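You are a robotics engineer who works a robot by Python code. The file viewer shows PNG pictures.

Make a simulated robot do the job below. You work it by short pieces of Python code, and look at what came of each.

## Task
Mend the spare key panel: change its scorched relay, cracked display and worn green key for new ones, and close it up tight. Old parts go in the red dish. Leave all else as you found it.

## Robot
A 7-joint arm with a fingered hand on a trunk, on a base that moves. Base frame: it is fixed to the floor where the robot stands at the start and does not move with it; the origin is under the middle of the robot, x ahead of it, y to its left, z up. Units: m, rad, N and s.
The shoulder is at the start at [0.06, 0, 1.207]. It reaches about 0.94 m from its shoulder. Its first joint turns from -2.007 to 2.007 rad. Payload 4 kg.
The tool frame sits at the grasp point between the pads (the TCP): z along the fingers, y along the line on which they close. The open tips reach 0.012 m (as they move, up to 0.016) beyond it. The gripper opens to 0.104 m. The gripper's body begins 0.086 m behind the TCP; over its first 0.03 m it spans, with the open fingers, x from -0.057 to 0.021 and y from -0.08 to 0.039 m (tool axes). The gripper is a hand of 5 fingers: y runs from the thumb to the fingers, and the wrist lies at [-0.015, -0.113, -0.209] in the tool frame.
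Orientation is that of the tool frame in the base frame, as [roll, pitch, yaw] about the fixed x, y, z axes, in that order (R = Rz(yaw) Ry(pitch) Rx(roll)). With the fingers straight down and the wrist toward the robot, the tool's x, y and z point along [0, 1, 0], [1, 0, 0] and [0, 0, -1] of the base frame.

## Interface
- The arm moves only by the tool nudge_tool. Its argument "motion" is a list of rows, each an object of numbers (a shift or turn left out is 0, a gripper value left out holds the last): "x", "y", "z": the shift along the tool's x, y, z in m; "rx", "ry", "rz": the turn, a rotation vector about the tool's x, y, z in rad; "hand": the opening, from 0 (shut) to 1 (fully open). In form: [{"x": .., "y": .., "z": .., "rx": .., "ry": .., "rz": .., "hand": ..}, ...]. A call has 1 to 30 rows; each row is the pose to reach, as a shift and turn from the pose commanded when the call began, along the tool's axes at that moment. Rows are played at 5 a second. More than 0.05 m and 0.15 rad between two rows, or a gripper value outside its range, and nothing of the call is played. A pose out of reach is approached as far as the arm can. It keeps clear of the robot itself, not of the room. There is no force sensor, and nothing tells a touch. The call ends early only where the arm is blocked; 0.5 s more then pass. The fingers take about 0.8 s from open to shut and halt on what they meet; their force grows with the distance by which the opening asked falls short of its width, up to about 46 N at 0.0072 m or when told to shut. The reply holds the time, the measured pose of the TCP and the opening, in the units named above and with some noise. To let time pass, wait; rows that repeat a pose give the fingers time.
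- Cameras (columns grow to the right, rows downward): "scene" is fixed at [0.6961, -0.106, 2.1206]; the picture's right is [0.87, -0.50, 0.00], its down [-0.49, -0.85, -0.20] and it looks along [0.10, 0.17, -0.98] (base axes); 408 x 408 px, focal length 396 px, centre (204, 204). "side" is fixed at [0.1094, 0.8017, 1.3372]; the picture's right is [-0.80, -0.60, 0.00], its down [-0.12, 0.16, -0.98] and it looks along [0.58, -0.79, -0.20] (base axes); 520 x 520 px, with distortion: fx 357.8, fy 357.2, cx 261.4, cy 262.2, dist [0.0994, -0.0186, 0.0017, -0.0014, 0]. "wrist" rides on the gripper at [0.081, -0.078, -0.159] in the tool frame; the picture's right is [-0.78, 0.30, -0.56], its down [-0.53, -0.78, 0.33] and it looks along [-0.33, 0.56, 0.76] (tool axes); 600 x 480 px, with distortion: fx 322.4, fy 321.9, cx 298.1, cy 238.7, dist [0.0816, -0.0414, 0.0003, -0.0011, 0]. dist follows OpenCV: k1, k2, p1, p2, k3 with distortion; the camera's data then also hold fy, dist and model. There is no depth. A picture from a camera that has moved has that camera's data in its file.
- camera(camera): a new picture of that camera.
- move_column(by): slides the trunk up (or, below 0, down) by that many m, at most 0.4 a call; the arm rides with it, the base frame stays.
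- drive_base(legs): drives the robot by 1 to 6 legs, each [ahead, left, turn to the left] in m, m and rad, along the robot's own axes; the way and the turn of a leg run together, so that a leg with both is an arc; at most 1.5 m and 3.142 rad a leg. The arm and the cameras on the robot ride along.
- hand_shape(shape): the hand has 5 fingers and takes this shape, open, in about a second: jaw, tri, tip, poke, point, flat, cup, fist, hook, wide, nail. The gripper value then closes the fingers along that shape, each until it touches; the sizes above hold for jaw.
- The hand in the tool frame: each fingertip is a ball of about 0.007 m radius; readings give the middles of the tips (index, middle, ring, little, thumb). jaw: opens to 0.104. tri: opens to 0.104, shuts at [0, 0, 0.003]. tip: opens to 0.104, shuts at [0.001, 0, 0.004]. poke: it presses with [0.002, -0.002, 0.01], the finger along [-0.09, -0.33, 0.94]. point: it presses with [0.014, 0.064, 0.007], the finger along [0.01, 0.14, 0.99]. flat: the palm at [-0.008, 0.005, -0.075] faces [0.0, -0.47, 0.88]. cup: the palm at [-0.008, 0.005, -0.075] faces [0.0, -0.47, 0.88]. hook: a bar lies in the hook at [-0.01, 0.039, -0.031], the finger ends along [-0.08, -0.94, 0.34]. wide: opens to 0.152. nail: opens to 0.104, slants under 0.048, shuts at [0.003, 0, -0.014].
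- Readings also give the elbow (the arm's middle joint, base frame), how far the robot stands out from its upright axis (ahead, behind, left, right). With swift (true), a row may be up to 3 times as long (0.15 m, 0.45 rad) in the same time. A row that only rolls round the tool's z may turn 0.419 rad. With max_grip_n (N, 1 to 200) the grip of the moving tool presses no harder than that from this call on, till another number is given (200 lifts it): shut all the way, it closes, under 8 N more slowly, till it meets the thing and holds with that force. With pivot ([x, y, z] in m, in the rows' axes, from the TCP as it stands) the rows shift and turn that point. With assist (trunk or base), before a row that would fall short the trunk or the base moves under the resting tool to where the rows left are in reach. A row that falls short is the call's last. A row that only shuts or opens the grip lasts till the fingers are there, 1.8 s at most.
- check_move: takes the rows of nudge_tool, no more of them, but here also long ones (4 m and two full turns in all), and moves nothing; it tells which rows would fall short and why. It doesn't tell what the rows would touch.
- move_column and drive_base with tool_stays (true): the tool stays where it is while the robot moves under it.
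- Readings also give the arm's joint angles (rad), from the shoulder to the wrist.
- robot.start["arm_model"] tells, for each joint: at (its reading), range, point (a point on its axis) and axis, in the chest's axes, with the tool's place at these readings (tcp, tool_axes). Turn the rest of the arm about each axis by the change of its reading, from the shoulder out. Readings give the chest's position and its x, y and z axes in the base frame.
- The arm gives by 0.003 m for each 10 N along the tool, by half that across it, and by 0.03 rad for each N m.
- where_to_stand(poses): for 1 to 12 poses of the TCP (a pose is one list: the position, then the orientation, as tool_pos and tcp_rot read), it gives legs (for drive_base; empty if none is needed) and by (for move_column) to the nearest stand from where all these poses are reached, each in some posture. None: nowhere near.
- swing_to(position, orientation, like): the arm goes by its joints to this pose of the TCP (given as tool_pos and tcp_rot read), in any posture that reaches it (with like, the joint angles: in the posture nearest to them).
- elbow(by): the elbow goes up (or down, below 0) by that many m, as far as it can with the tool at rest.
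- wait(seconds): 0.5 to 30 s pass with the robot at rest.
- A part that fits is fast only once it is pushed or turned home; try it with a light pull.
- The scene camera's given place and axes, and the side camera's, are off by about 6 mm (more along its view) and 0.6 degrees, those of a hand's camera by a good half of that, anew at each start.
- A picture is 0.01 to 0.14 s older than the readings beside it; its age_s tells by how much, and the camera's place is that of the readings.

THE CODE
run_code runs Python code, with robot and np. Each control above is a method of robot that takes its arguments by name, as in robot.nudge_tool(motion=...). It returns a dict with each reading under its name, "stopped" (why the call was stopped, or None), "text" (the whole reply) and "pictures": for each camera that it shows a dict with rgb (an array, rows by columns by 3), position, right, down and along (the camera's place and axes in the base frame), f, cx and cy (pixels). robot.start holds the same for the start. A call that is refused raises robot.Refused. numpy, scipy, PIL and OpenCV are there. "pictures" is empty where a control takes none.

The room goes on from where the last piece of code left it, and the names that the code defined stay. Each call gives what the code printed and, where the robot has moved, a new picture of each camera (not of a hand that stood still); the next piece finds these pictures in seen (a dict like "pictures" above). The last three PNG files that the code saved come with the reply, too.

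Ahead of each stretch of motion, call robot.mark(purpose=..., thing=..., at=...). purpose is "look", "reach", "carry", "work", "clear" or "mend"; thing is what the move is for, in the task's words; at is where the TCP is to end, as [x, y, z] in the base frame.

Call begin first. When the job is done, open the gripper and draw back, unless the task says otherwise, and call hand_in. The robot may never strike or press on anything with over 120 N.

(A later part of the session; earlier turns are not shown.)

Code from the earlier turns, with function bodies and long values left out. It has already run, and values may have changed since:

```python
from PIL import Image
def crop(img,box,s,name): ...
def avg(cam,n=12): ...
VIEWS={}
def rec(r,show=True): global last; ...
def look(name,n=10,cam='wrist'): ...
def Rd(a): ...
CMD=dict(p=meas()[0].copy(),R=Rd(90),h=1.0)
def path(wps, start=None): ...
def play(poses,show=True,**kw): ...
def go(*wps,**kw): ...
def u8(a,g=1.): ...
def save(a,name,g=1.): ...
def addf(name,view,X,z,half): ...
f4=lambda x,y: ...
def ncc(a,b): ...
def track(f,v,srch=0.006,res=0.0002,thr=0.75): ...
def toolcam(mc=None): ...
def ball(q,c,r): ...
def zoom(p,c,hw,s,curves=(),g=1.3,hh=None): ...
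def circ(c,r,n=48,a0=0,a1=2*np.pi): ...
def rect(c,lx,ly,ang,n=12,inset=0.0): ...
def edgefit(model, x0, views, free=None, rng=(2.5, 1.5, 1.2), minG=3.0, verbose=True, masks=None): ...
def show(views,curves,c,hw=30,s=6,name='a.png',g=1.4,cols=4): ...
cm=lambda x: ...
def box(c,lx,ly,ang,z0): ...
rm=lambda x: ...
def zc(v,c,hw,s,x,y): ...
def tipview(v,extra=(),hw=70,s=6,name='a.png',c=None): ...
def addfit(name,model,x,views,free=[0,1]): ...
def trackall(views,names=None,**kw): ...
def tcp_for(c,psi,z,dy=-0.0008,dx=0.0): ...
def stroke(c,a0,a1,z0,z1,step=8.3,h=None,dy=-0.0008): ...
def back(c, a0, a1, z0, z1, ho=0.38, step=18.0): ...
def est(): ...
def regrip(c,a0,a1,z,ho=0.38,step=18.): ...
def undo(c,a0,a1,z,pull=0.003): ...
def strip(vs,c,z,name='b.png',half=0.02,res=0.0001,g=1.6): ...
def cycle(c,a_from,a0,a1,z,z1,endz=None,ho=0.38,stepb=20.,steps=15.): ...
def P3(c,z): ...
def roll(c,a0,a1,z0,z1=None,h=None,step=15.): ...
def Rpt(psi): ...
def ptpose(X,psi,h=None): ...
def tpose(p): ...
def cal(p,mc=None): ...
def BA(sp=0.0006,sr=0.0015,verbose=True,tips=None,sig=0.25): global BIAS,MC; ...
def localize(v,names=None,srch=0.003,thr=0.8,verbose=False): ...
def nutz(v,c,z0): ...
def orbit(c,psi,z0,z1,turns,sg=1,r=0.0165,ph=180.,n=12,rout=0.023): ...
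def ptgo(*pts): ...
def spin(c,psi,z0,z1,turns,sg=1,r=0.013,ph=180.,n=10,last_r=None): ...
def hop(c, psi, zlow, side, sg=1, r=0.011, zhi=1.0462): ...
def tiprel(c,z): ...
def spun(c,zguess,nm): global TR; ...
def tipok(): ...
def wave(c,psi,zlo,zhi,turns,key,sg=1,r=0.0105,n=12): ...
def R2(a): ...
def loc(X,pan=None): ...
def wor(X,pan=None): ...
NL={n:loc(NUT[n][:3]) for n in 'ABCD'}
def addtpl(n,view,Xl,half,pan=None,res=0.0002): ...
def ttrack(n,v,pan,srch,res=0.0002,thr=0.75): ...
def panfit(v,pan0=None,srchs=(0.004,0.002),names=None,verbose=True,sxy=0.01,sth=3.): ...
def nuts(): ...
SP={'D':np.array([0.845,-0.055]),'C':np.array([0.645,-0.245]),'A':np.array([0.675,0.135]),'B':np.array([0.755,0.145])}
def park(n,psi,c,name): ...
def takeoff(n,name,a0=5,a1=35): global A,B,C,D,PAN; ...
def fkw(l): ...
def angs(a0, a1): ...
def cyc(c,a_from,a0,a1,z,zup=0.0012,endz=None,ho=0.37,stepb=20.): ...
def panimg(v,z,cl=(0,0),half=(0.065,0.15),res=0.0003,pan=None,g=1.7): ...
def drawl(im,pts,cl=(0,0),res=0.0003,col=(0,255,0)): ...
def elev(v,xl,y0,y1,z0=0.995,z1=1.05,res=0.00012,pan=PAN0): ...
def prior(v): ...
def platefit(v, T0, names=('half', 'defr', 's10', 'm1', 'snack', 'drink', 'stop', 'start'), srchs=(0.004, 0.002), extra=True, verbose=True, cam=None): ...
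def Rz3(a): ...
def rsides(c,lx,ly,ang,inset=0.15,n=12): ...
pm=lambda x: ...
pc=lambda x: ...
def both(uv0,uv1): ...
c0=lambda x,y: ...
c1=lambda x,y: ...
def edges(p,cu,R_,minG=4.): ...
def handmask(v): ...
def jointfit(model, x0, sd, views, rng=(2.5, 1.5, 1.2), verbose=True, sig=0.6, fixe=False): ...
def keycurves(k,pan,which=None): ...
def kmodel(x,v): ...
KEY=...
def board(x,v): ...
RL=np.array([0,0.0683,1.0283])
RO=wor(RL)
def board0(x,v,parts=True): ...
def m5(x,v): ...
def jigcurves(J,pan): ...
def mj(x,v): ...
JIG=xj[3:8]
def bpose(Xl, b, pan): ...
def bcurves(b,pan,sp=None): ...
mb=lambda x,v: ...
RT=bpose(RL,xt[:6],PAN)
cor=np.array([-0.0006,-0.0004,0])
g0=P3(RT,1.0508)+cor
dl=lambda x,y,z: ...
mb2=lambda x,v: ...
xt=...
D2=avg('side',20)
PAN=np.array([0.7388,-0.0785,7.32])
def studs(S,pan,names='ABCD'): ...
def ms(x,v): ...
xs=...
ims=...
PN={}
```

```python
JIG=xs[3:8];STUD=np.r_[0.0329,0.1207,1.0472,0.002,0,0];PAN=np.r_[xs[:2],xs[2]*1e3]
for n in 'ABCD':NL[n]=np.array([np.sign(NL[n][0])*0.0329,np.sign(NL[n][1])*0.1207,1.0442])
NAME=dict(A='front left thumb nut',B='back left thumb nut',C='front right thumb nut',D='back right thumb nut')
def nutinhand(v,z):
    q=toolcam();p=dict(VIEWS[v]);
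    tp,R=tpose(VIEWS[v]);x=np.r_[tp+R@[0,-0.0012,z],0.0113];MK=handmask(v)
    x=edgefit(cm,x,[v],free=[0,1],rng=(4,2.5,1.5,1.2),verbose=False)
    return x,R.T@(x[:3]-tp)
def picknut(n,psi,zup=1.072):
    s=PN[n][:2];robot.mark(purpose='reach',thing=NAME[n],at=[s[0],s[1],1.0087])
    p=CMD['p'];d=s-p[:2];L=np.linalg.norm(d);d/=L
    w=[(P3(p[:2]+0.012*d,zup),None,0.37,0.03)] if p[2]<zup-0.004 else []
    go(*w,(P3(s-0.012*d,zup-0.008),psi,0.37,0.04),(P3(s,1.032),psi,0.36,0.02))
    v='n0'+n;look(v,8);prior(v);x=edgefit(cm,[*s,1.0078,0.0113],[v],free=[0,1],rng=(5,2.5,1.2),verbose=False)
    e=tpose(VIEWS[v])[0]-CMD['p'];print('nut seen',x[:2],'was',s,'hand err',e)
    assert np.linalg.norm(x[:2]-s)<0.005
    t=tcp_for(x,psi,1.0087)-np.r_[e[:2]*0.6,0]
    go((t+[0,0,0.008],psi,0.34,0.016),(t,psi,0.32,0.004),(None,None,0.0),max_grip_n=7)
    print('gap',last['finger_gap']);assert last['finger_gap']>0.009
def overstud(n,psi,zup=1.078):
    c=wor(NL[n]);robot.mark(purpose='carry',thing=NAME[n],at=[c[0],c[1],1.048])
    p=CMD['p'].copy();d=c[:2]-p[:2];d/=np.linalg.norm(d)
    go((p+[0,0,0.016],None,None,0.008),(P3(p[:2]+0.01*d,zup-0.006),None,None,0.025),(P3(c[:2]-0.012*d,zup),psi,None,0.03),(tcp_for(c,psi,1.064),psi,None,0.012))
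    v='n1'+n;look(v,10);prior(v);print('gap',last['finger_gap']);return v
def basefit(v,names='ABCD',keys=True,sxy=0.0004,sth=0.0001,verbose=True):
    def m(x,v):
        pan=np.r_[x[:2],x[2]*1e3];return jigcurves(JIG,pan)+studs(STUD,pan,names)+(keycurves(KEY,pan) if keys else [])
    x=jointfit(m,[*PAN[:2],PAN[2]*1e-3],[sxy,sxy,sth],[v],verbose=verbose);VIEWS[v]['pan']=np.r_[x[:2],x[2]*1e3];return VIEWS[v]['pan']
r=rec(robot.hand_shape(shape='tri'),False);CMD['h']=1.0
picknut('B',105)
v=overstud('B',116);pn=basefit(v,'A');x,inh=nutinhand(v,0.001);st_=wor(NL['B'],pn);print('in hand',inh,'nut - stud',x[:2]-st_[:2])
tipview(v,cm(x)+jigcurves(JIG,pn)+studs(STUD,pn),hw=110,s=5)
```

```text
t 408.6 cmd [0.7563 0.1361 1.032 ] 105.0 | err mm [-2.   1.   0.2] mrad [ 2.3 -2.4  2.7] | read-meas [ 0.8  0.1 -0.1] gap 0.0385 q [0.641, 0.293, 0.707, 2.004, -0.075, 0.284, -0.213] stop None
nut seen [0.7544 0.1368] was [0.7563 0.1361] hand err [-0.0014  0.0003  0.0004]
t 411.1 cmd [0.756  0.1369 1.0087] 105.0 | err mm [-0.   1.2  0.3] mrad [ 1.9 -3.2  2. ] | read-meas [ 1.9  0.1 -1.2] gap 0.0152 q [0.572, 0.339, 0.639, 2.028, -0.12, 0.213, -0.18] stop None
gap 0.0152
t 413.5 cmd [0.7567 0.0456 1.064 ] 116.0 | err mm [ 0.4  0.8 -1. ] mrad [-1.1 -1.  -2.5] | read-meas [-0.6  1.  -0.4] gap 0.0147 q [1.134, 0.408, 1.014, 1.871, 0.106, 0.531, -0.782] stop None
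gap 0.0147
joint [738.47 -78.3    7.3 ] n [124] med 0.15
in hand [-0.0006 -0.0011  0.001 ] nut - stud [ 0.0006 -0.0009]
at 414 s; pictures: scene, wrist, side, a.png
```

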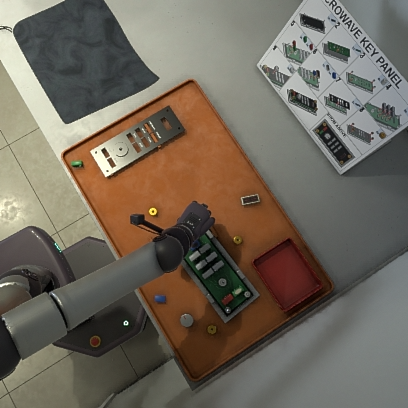

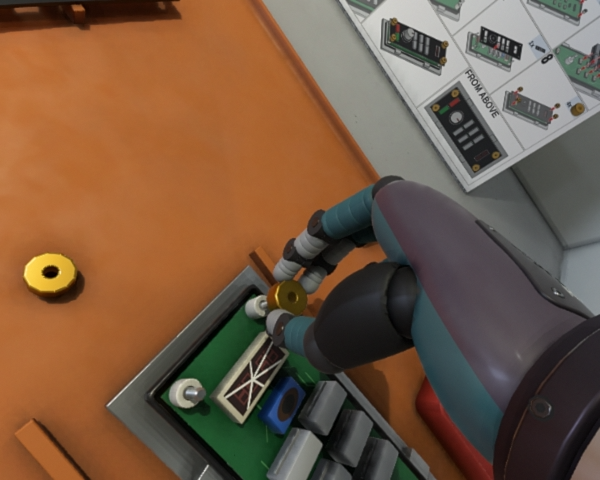

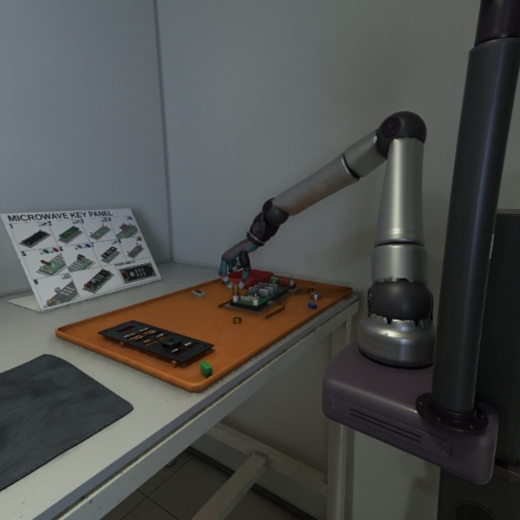

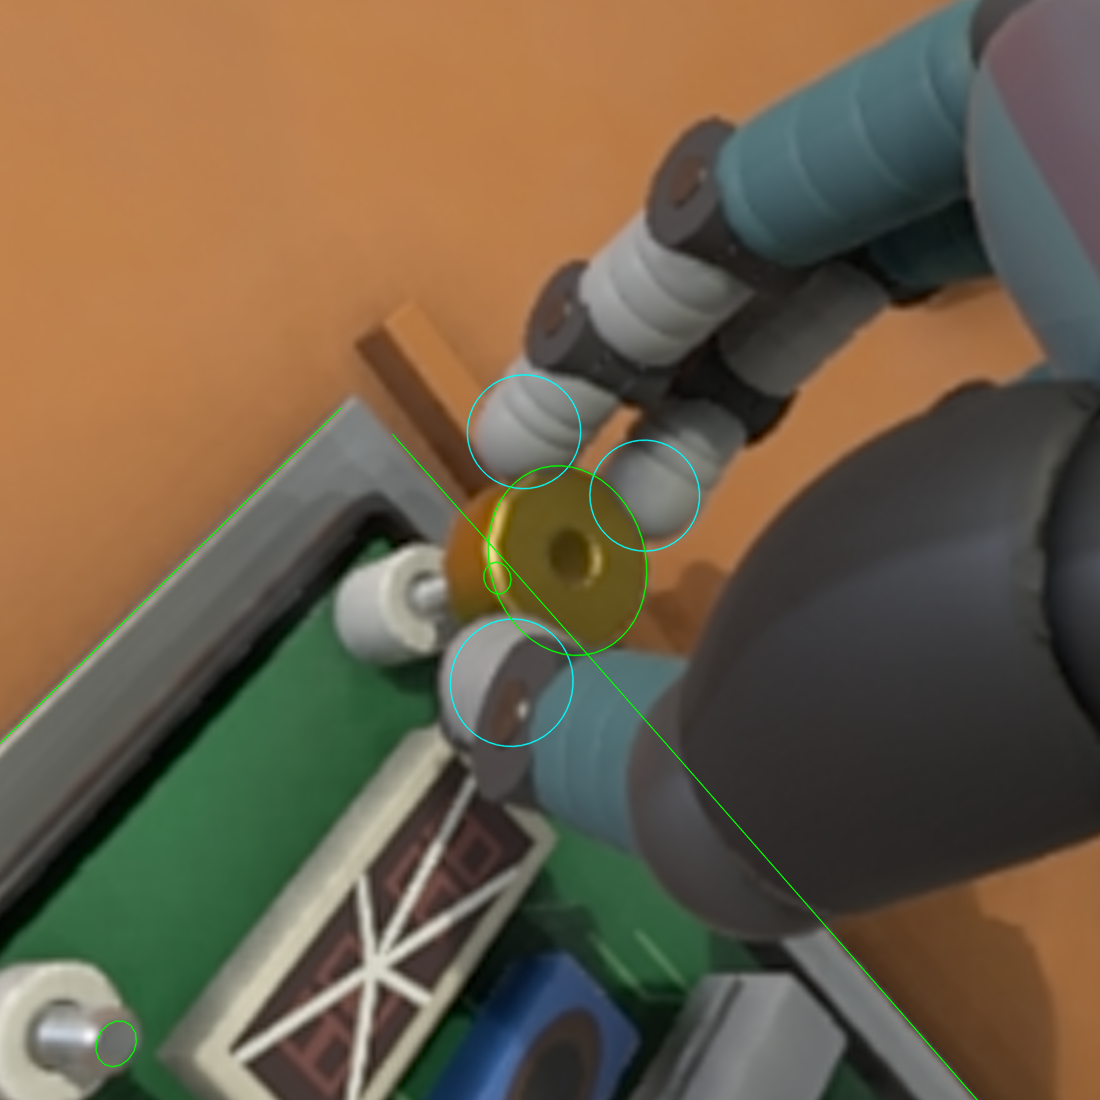

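```python
def slideon(n,x,st_,zt=1.0484):
    p=CMD['p']+np.r_[st_[:2]-x[:2],0]
    go((P3(p,1.0605),None,None,0.004),(P3(p,1.056),None,None,0.0023),(P3(p,zt),None,None,0.004))
    v='n2'+n;look(v,8);prior(v);dz=(est()-CMD['p'])[2];print('dz',dz,'gap',last['finger_gap']);return v,dz
v,dz=slideon('B',x,st_)
tipview(v,[circ(P3(st_,1.0484),0.0113)],hw=55,s=7)
```

```text
t 415.0 cmd [0.756  0.0466 1.0484] 116.0 | err mm [0.  0.2 1.3] mrad [-2.1 -2.  -1.1] | read-meas [-0.6  0.8 -0.2] gap 0.016 q [1.119, 0.431, 0.998, 1.894, 0.094, 0.489, -0.785] stop None
dz 0.001477212430544217 gap 0.016
at 415 s; pictures: scene, wrist, side, a.png
```

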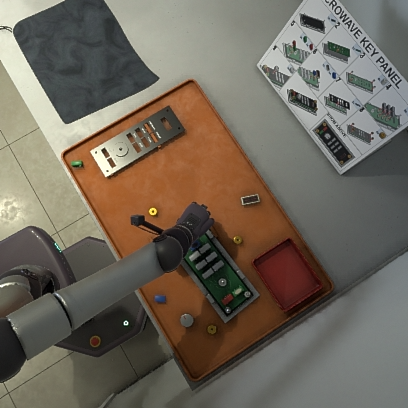

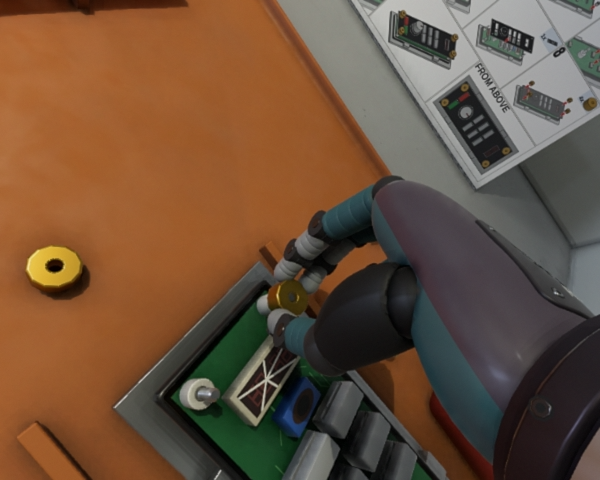

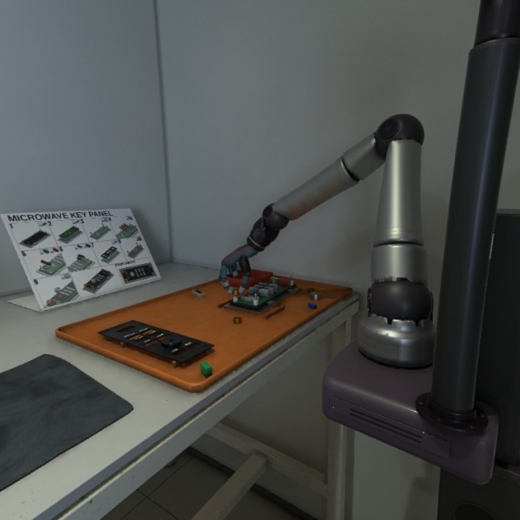

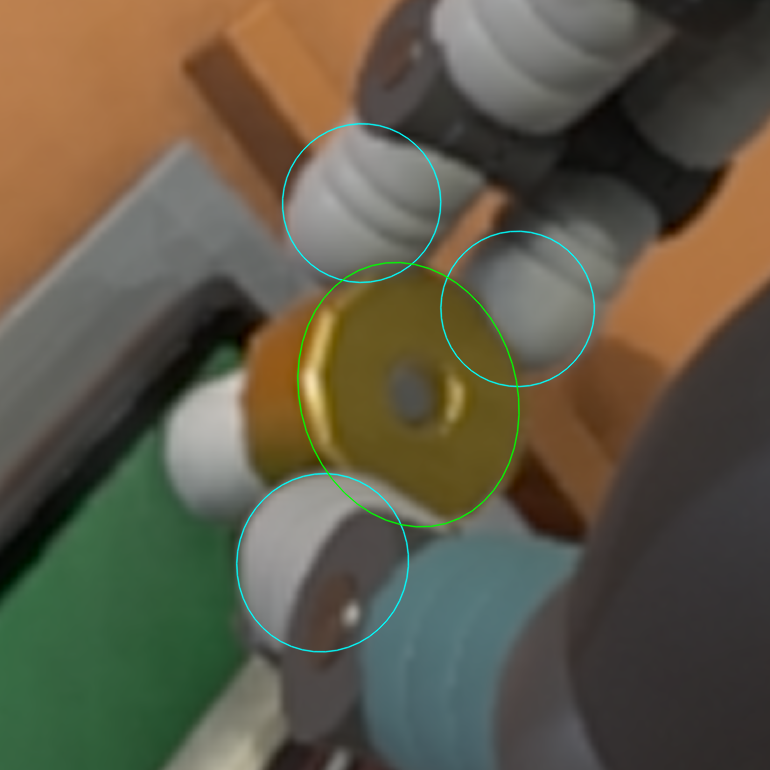

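```python
c=CMD['p'].copy();robot.mark(purpose='work',thing=NAME['B'],at=[c[0],c[1],1.049])
c=(c+wor(NL['B']))/2
play([(P3(c,1.0484),Rd(116),0.0)]+[(P3(c,1.0484),Rd(a),0.0) for a in angs(116,-60)]+[(P3(c,1.0505),Rd(-60),0.0),(P3(c,1.0525),Rd(-60),0.0),(P3(c,1.0525),Rd(-60),0.0)],max_grip_n=10)
look('n3B',8);prior('n3B');print('dz',(est()-CMD['p'])[2],last['joint angles'])
tipview('n3B',[circ(P3(st_,1.048),0.0113)],hw=55,s=7)
```

```text
t 419.2 cmd [0.756  0.0459 1.0525] -60.0 | err mm [ 0.1 -1.3 -2.5] mrad [ 0.5  4.1 -1.8] | read-meas [-0.2  1.9  0.2] gap 0.015 q [-0.126, 0.703, -0.164, 1.237, -0.218, 1.768, 2.609] stop None
dz -0.002133253386266798 [-0.126, 0.703, -0.164, 1.237, -0.218, 1.768, 2.609]
at 419 s; pictures: scene, wrist, side, a.png
```

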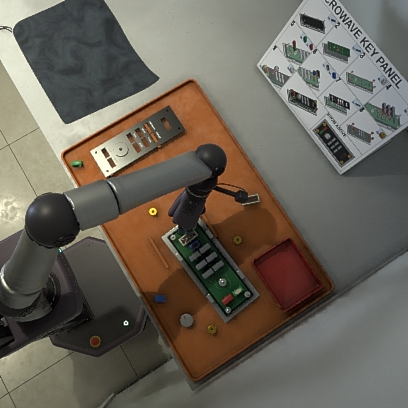

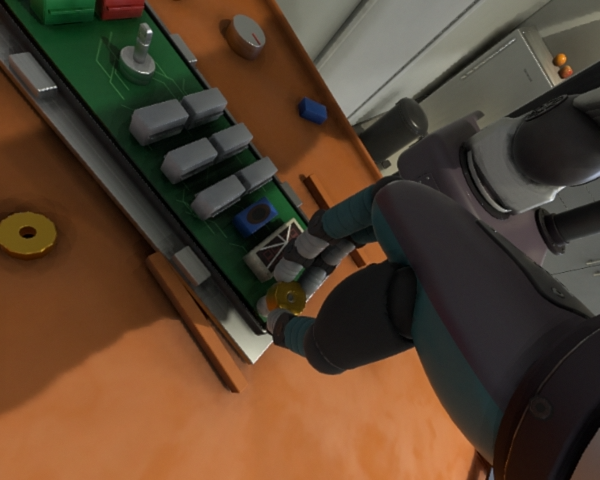

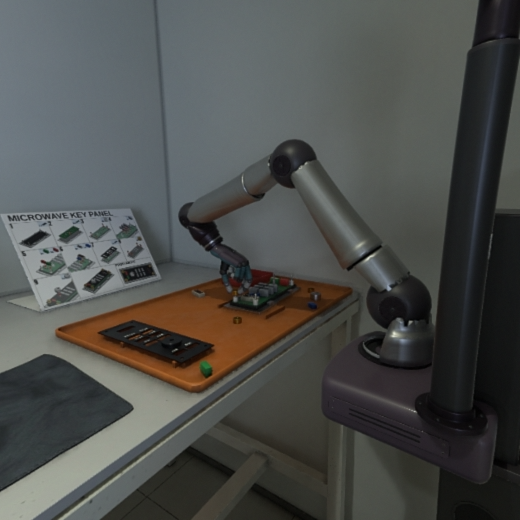

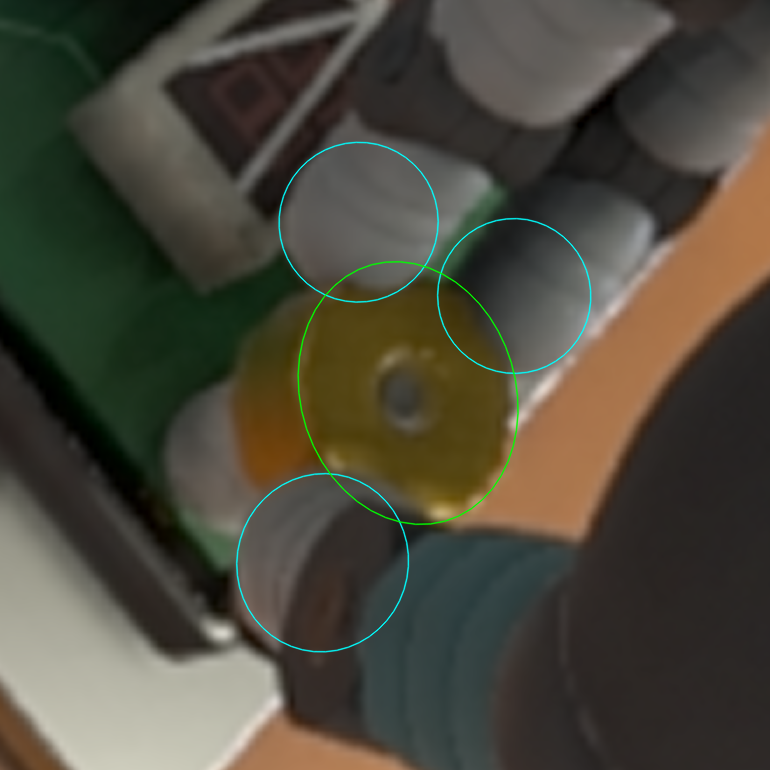

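```python
def letgo(name,zup=1.066):
    p=CMD['p'].copy();robot.mark(purpose='clear',thing=name,at=[p[0],p[1],zup])
    play([(p,CMD['R'],0.37)]+path([(P3(p,zup),None,0.37,0.012)],start=(p,CMD['R'],0.37)),show=False)
letgo(NAME['B'],1.07)
picknut('C',45,zup=1.075)
v=overstud('C',80);pn=basefit(v,'D');x,inh=nutinhand(v,0.001);st_=wor(NL['C'],pn);print('in hand',inh,'nut - stud',x[:2]-st_[:2],last['stands out'])
tipview(v,cm(x)+jigcurves(JIG,pn)+studs(STUD,pn)+keycurves(KEY,pn),hw=120,s=5)
```

```text
t 425.3 cmd [ 0.6589 -0.2235  1.032 ] 45.0 | err mm [ 0.2 -0.3  0.8] mrad [ 1.6 -1.9  2.4] | read-meas [-0.8 -0.   0.1] gap 0.0376 q [0.761, 0.274, 0.016, 1.948, -0.087, 0.276, 0.115] stop None
nut seen [ 0.658  -0.2259] was [ 0.6589 -0.2235] hand err [-0.     -0.001   0.0011]
t 427.9 cmd [ 0.6585 -0.2259  1.0087] 45.0 | err mm [-0.2 -1.1  0.5] mrad [ 1.2 -1.4  1. ] | read-meas [0.5 2.2 0.2] gap 0.0182 q [0.759, 0.323, 0.007, 1.965, -0.091, 0.208, 0.115] stop None
gap 0.0182
t 431.6 cmd [ 0.722  -0.2027  1.064 ] 80.0 | err mm [ 1.   0.3 -0.7] mrad [1.7 2.5 2.9] | read-meas [-1.2 -0.  -0.2] gap 0.0172 q [1.145, 0.407, 0.49, 1.709, 0.284, 0.532, -0.777] stop None
gap 0.0172
joint [738.8  -78.96   7.26] n [184] med 0.25
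in hand [ 0.0014 -0.0006  0.001 ] nut - stud [0.0006 0.0016] [0.541, 0.276, 0.276, 0.367]
at 432 s; pictures: scene, wrist, side, a.png
```

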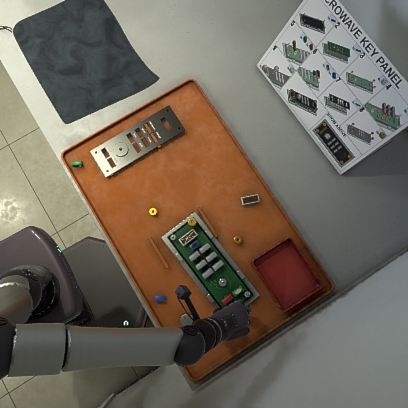

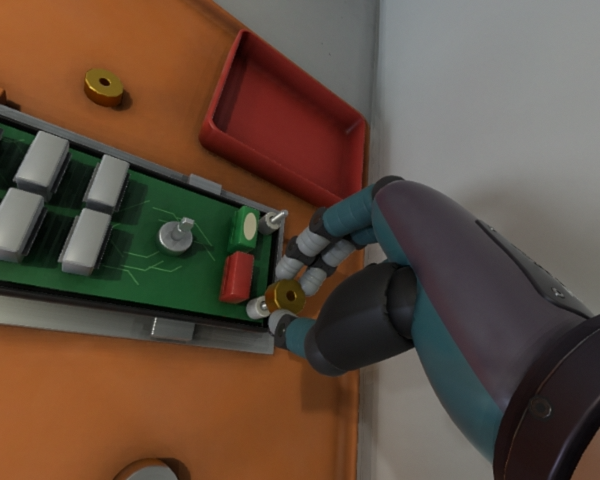

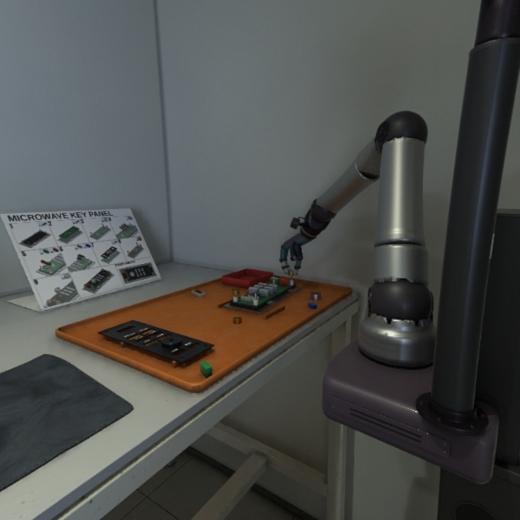

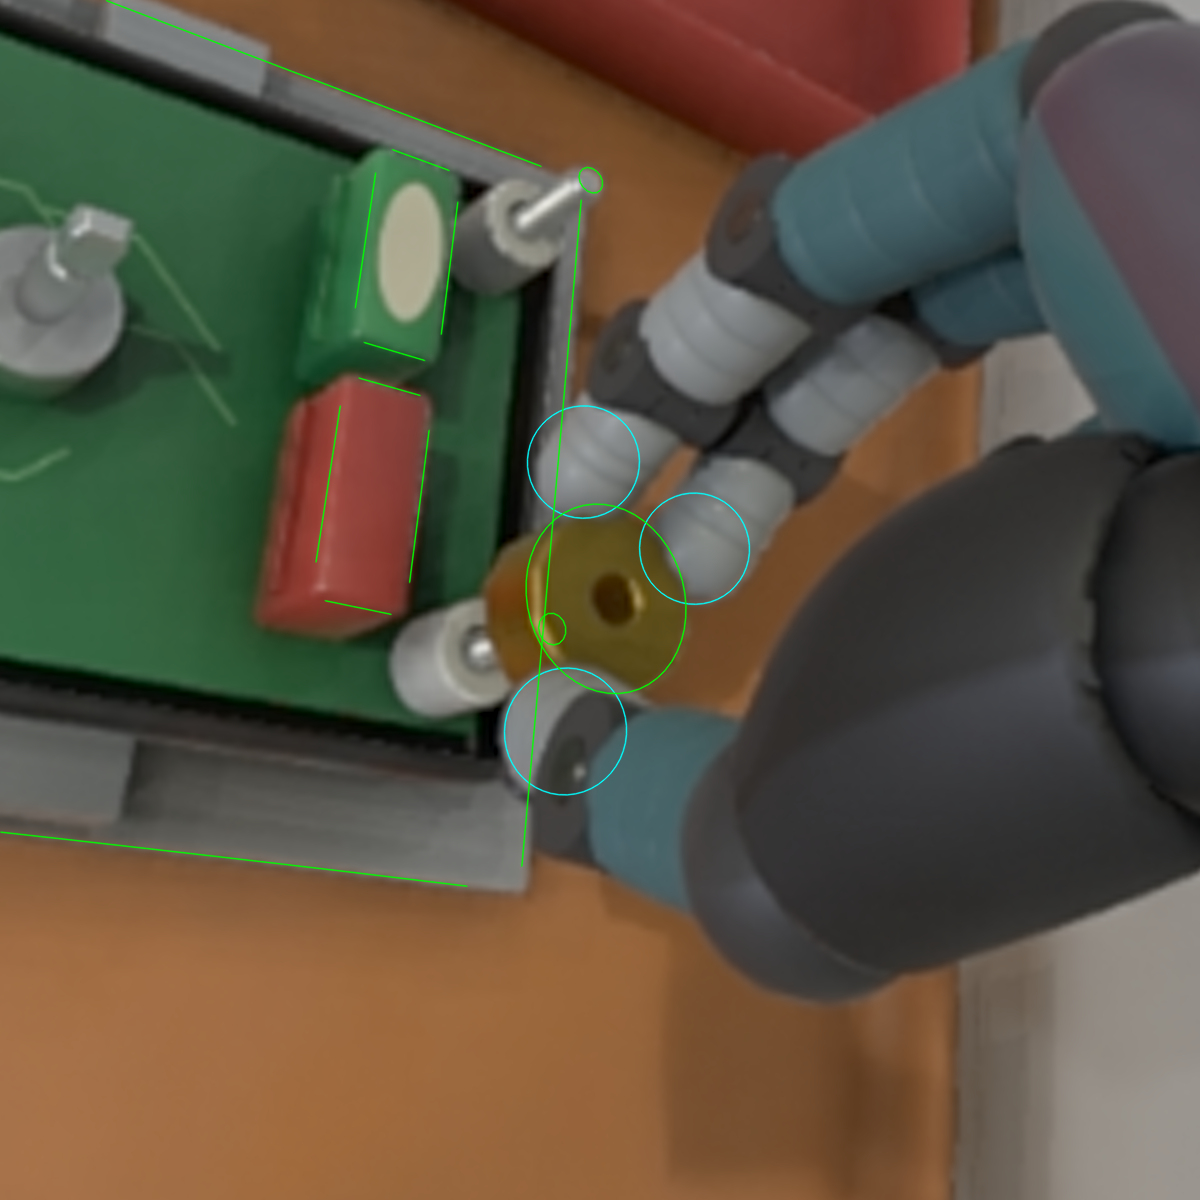

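```python
x[:2]+=[0.0001,-0.0005]
v,dz=slideon('C',x,st_)
im0=tipview(v,[circ(P3(st_,1.0484),0.0113)],hw=50,s=6,name=None)
if dz<0.003:
    c=(CMD['p']+wor(NL['C']))/2;robot.mark(purpose='work',thing=NAME['C'],at=[c[0],c[1],1.049])
    play([(P3(c,1.0484),Rd(80),0.0)]+[(P3(c,1.0484),Rd(a),0.0) for a in angs(80,-72)]+[(P3(c,1.0505),Rd(-72),0.0),(P3(c,1.0525),Rd(-72),0.0),(P3(c,1.0525),Rd(-72),0.0)],max_grip_n=10)
    look('n3C',8);prior('n3C');print('dz',(est()-CMD['p'])[2],last['joint angles'])
    im0=np.hstack([im0,tipview('n3C',[circ(P3(st_,1.048),0.0113)],hw=50,s=6,name=None)])
Image.fromarray(im0).save('a.png')
```

```text
t 433.0 cmd [ 0.7213 -0.2037  1.0484] 80.0 | err mm [-0.2  0.9  1.7] mrad [0.3 1.4 4.4] | read-meas [ 0.7  0.9 -0.6] gap 0.0172 q [1.148, 0.429, 0.494, 1.726, 0.29, 0.496, -0.796] stop None
dz 0.0016758081371497369 gap 0.0172
t 436.5 cmd [ 0.7213 -0.2031  1.0525] -72.0 | err mm [ 0.6  1.  -2.6] mrad [ 1.   2.2 -0.4] | read-meas [-0.6  2.3  0.3] gap 0.0163 q [0.052, 0.932, -0.822, 1.063, 0.079, 1.703, 2.084] stop None
dz -0.0021809890909971763 [0.052, 0.932, -0.822, 1.063, 0.079, 1.703, 2.084]
at 437 s; pictures: scene, wrist, side, a.png
```

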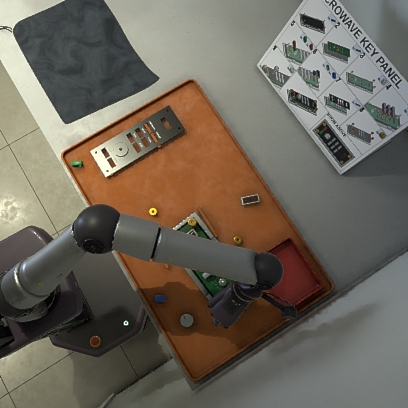

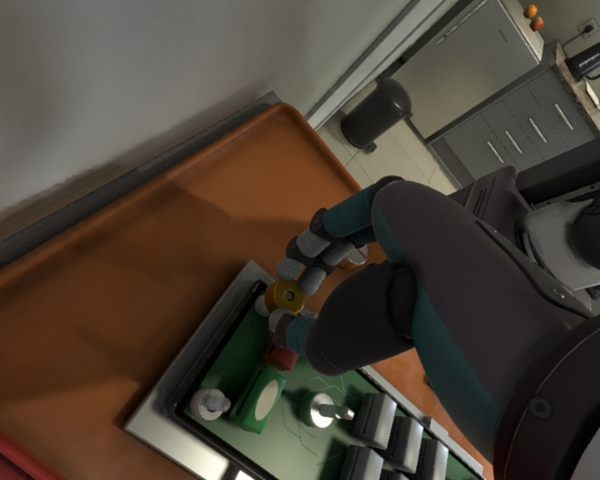

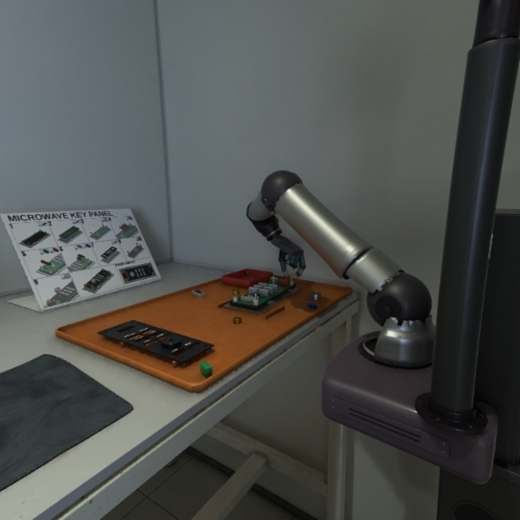

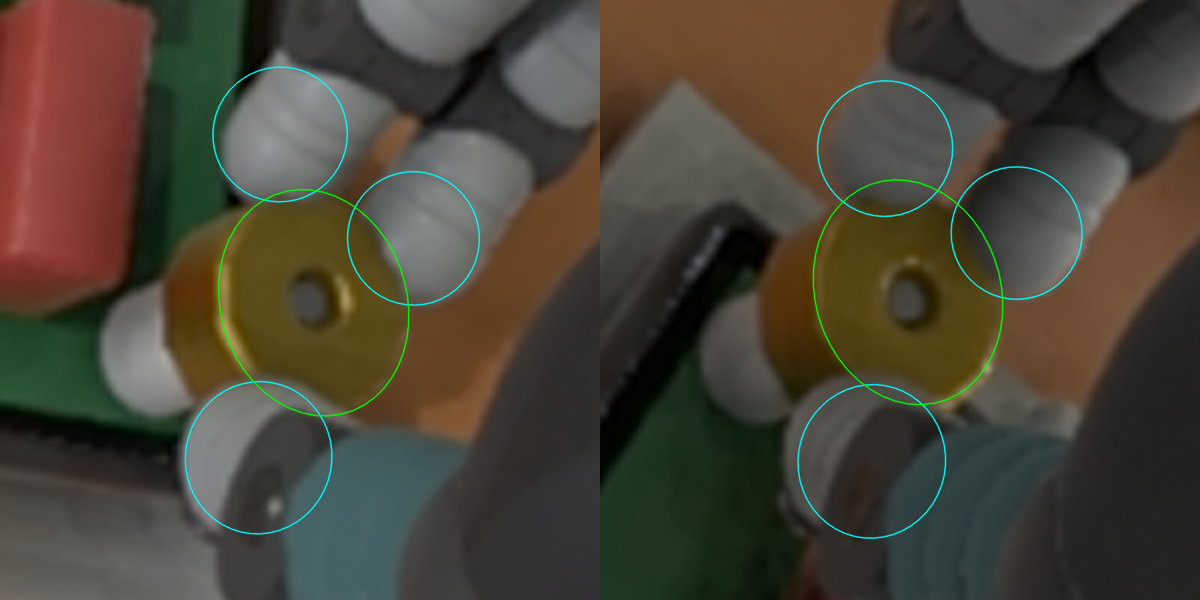

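```python
letgo(NAME['C'],1.072)
c=wor(RL);ps=90+PAN[2]
robot.mark(purpose='reach',thing='scorched relay',at=[c[0],c[1],1.029])
rec(robot.hand_shape(shape='tip'),False);CMD['h']=1.0
go((P3(CMD['p'][:2]+np.array([0.0,0.02]),1.082),-60,0.9,0.03),(P3(c[:2]-np.array([0,0.012]),1.078),ps,0.42,0.03),(P3(c,1.058),ps,0.40,0.012))
look('s0',10);prior('s0')
print(basefit('s0'))
save(VIEWS['s0']['rgb'],'s0.png') if False else None
```

```text
t 445.1 cmd [ 0.73   -0.0109  1.058 ] 97.3 | err mm [-0.3  1.2  0.6] mrad [ 3.1 -1.7 -1. ] | read-meas [-0.7  0.8 -0.3] gap 0.0423 q [0.339, 0.178, -0.073, 1.979, 0.705, 0.517, -1.072] stop None
joint [738.53 -78.58   7.23] n [145] med 0.28
[ 0.7385 -0.0786  7.2324]
at 445 s; pictures: scene, wrist, side
```

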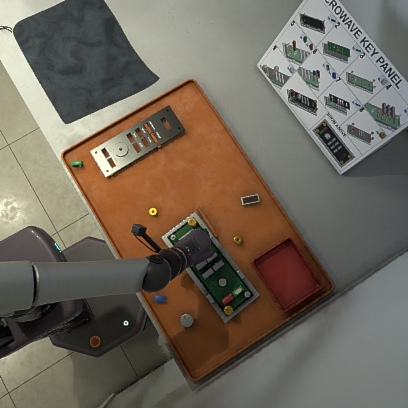

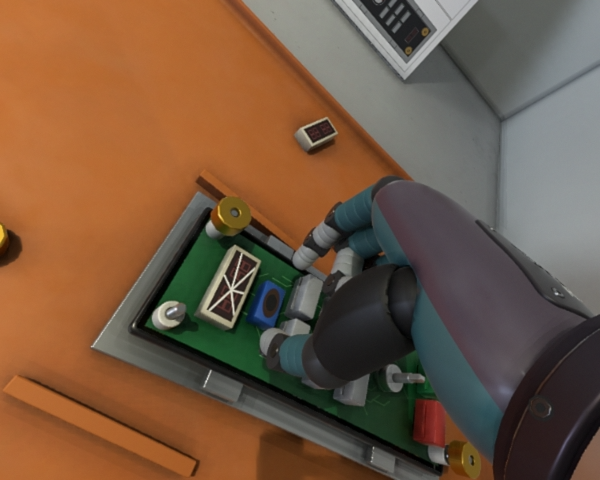

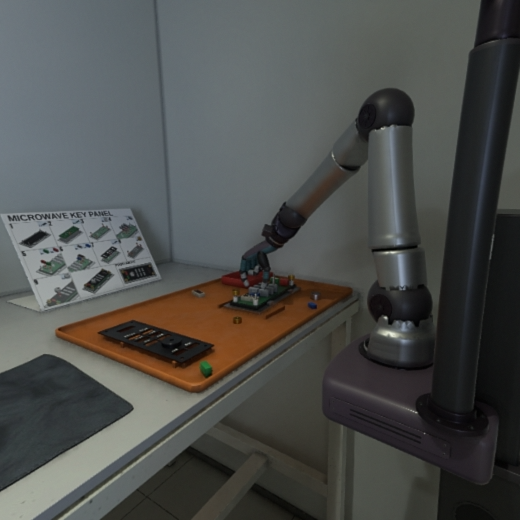

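```python
PAN=np.array([0.73855,-0.0786,7.25])
x=edgefit(pm,[RL[0],RL[1],1.0283,0.028,0.016,0.0],['s0'],free=[0,1])
print(x, tpose(VIEWS['s0'])[0]-CMD['p'])
show(['s0'],pm(x),[wor(RL)],hw=70,s=6,name='a.png')
sc=avg('scene',12);sd=avg('side',12)
a=zoom(sc,(330,85),85,6,g=1.0);b=zoom(sd,(85,258),85,6,g=1.6)
Image.fromarray(np.hstack([a,b])).save('b.png')
```

```text
fit [0.001  0.0677 1.0283 0.028  0.016  0.    ] n 36 med 0.19
[0.001  0.0677 1.0283 0.028  0.016  0.    ] [-0.0003  0.0008  0.0003]
at 445 s; pictures: a.png
```

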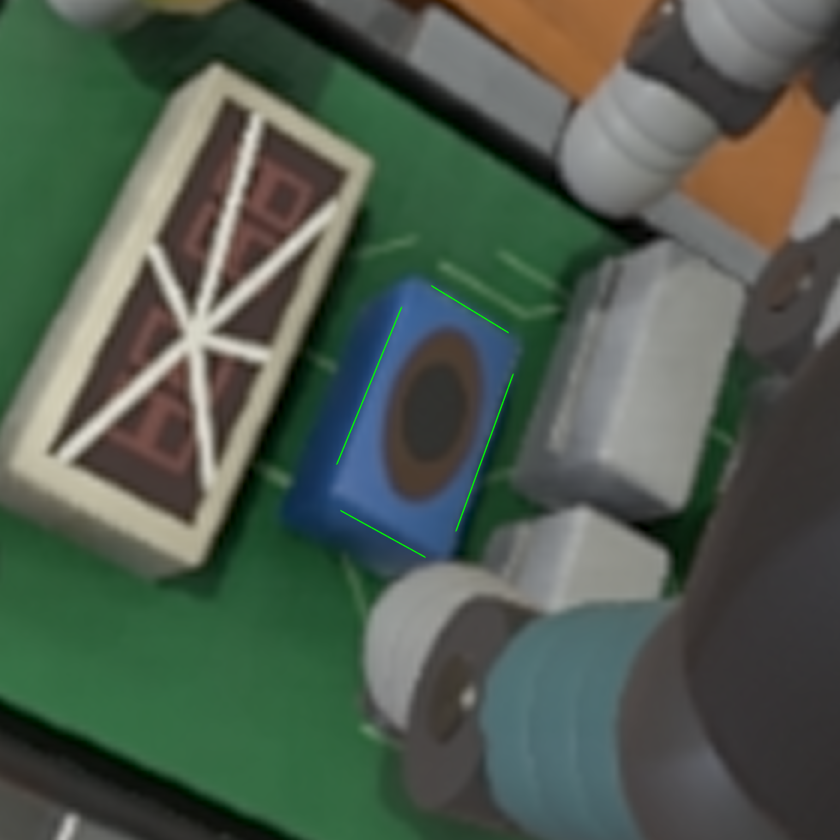

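View b.png

```text
The path b.png is not an absolute path, it should start with `/`. Maybe you meant /b.png?
```

```python
import os;print(os.getcwd(),os.listdir('.'))
Image.fromarray(np.hstack([a,b])).save('card2.png')
```

```text
/workdir/runs/start0 ['now.json', '.link', '.new', 'a.png', '.mark', 'c.png', '.shown', 'printed.txt', 'pics', 'b.png']
at 445 s; pictures: none, as the robot has not moved
```

View /workdir/runs/start0/card2.png

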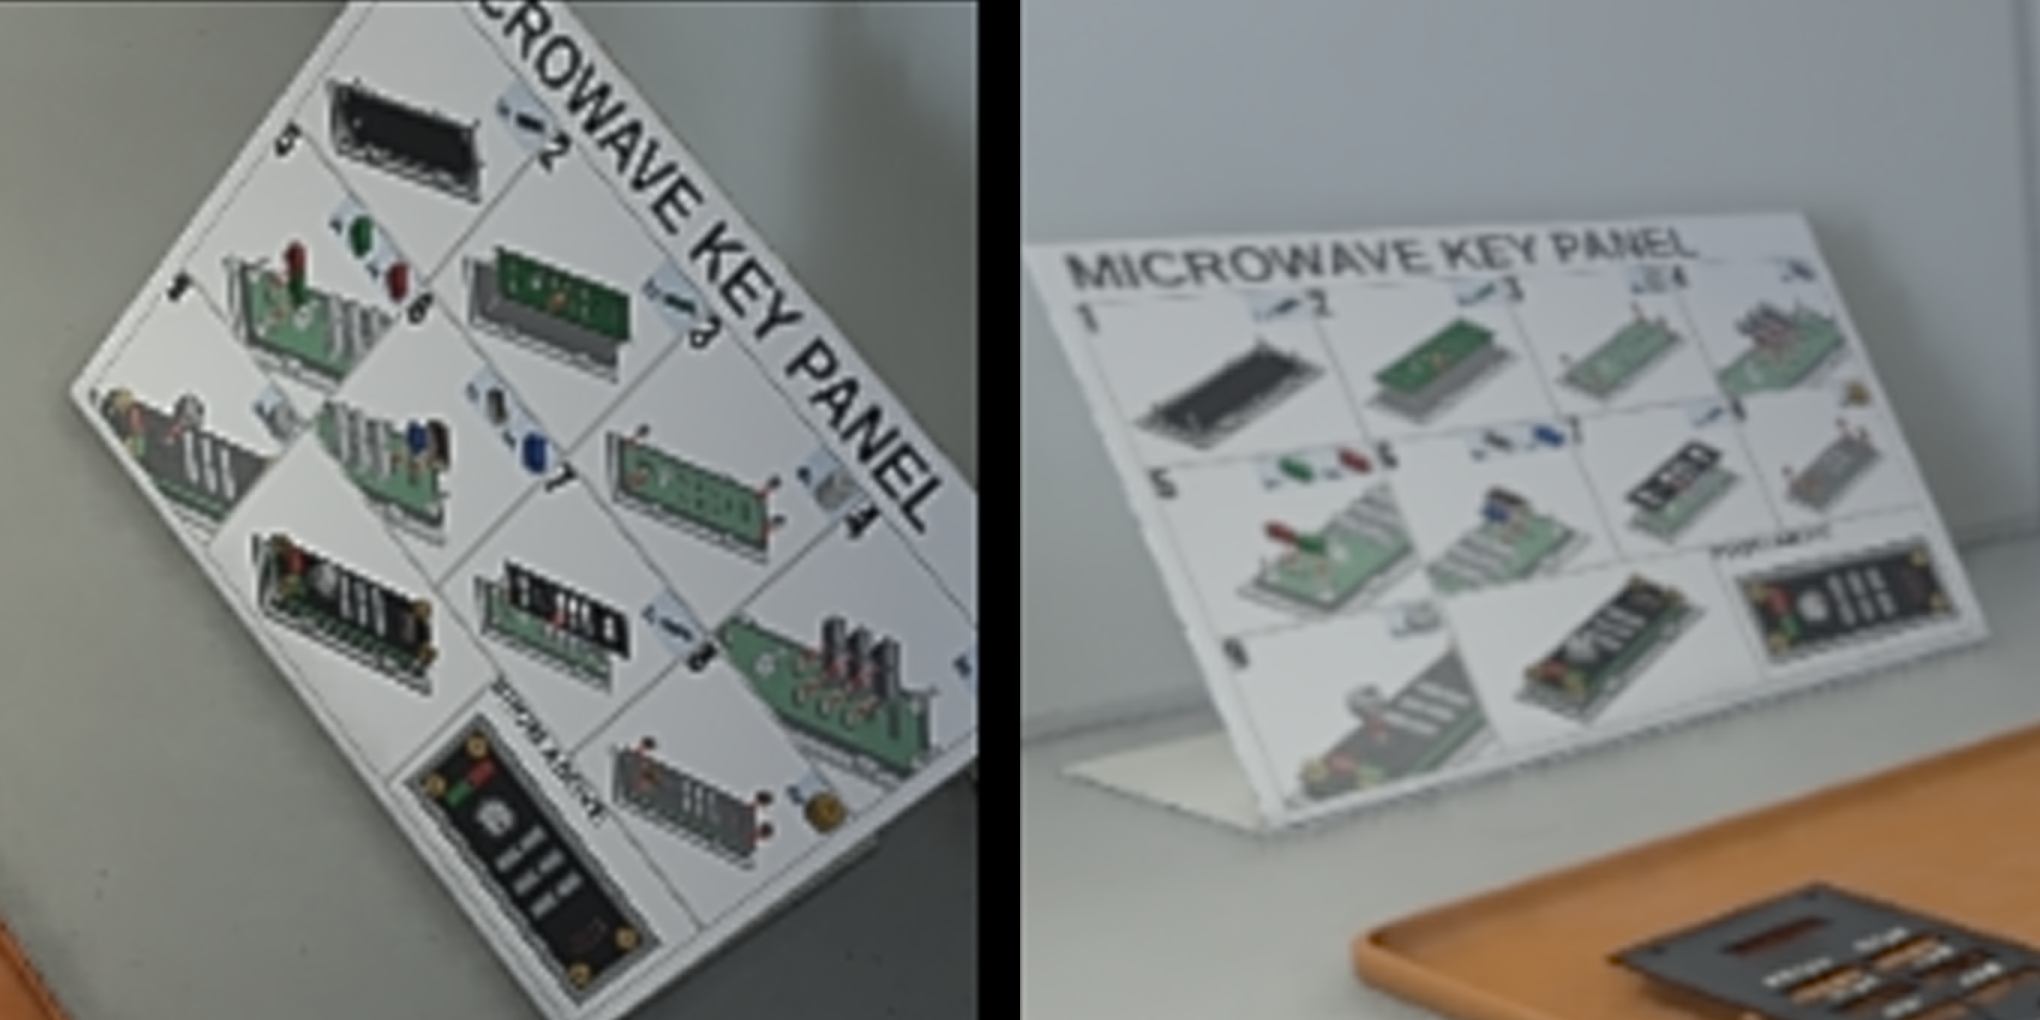

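```python
c=wor([0.0004,0.068,1.0283]);ps=90+PAN[2]
t=np.r_[c[:2]-np.array([-0.0002,0.0005]),1.029]
go((t+[0,0,0.012],ps,0.38,0.018),(t+[0,0,0.003],ps,0.37,0.009),(t,ps,0.36,0.003),(None,None,0.0),max_grip_n=16)
look('s1',6);prior('s1')
robot.mark(purpose='work',thing='scorched relay',at=[t[0],t[1],1.04])
go((t+[0,0,0.010],None,None,0.002),(None,None,None))
look('s2',8);prior('s2');print('dz',(est()-CMD['p']))
Image.fromarray(np.hstack([tipview(v,hw=110,s=4,name=None) for v in ['s1','s2']])).save('a.png')
```

```text
t 447.8 cmd [ 0.7306 -0.0116  1.029 ] 97.2 | err mm [ 0.   0.2 -0.8] mrad [ 3.9 -1.9 -1.4] | read-meas [-1.1  1.5 -0.1] gap 0.0254 q [0.377, 0.236, -0.037, 2.011, 0.813, 0.45, -1.201] stop None
t 449.2 cmd [ 0.7306 -0.0116  1.039 ] 97.2 | err mm [ 0.2  1.4 -2.2] mrad [ 3.8 -0.1 -1.2] | read-meas [ 0.6 -0.8 -0. ] gap 0.0249 q [0.363, 0.218, -0.049, 2.0, 0.777, 0.471, -1.157] stop None
dz [ 0.0007  0.0002 -0.0019]
at 449 s; pictures: scene, wrist, side, a.png
```

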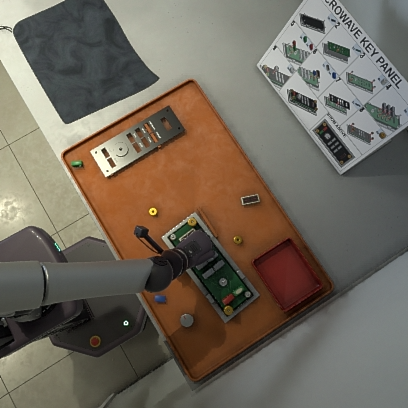

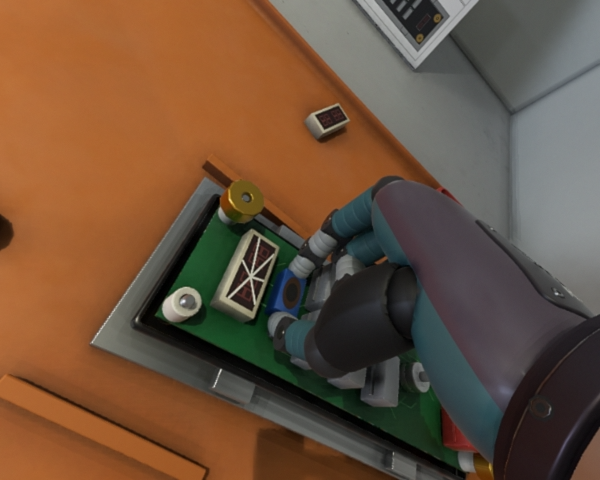

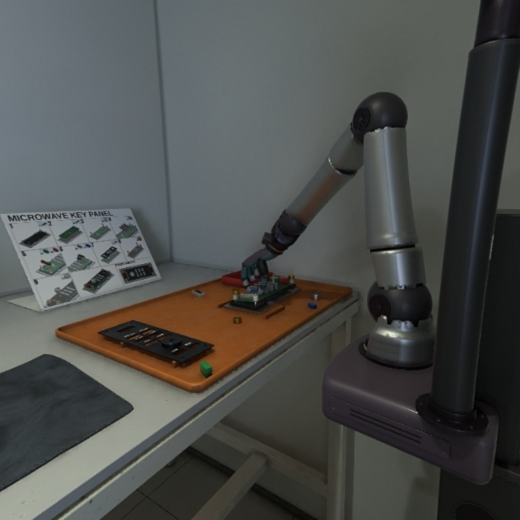

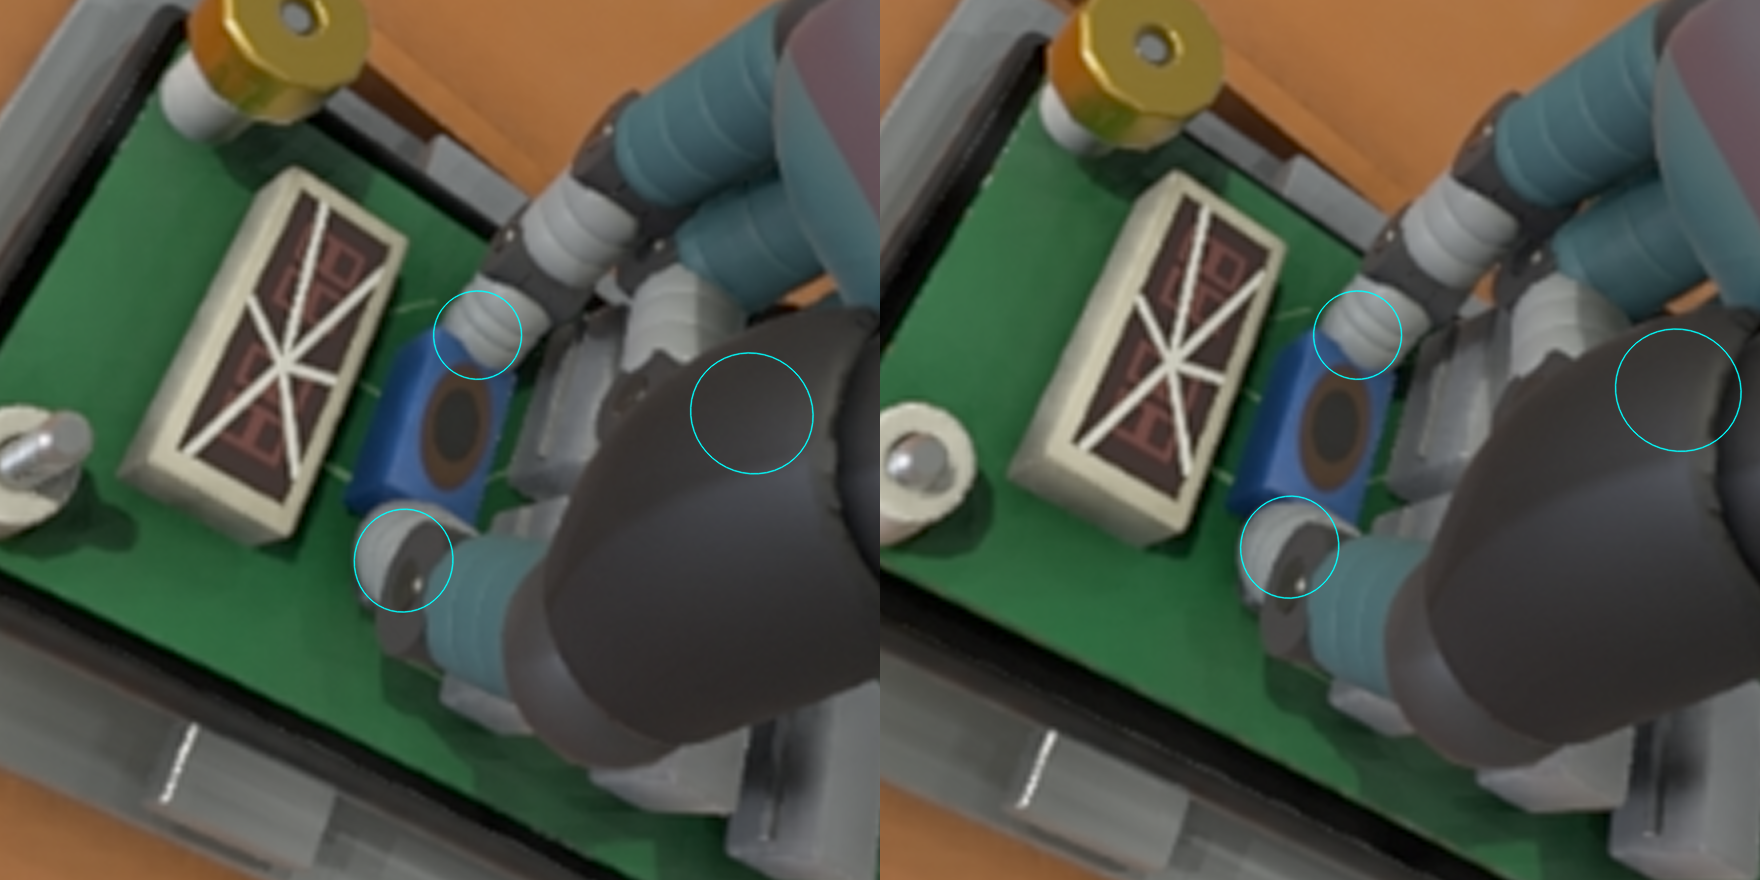

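```python
go((t+[0,0,0.015],None,None,0.0017),(None,None,None))
look('s3',8);prior('s3');print('dz',(est()-CMD['p']))
Image.fromarray(np.hstack([tipview(v,hw=110,s=4,name=None) for v in ['s2','s3']])).save('a.png')
```

```text
t 450.3 cmd [ 0.7306 -0.0116  1.044 ] 97.2 | err mm [ 1.2 -0.5 -0.1] mrad [ 2.7 -0.7 -0.4] | read-meas [-0.5  1.9 -0.4] gap 0.0246 q [0.358, 0.206, -0.056, 1.993, 0.757, 0.483, -1.133] stop None
dz [ 0.0012 -0.0003 -0.    ]
at 450 s; pictures: scene, wrist, side, a.png
```

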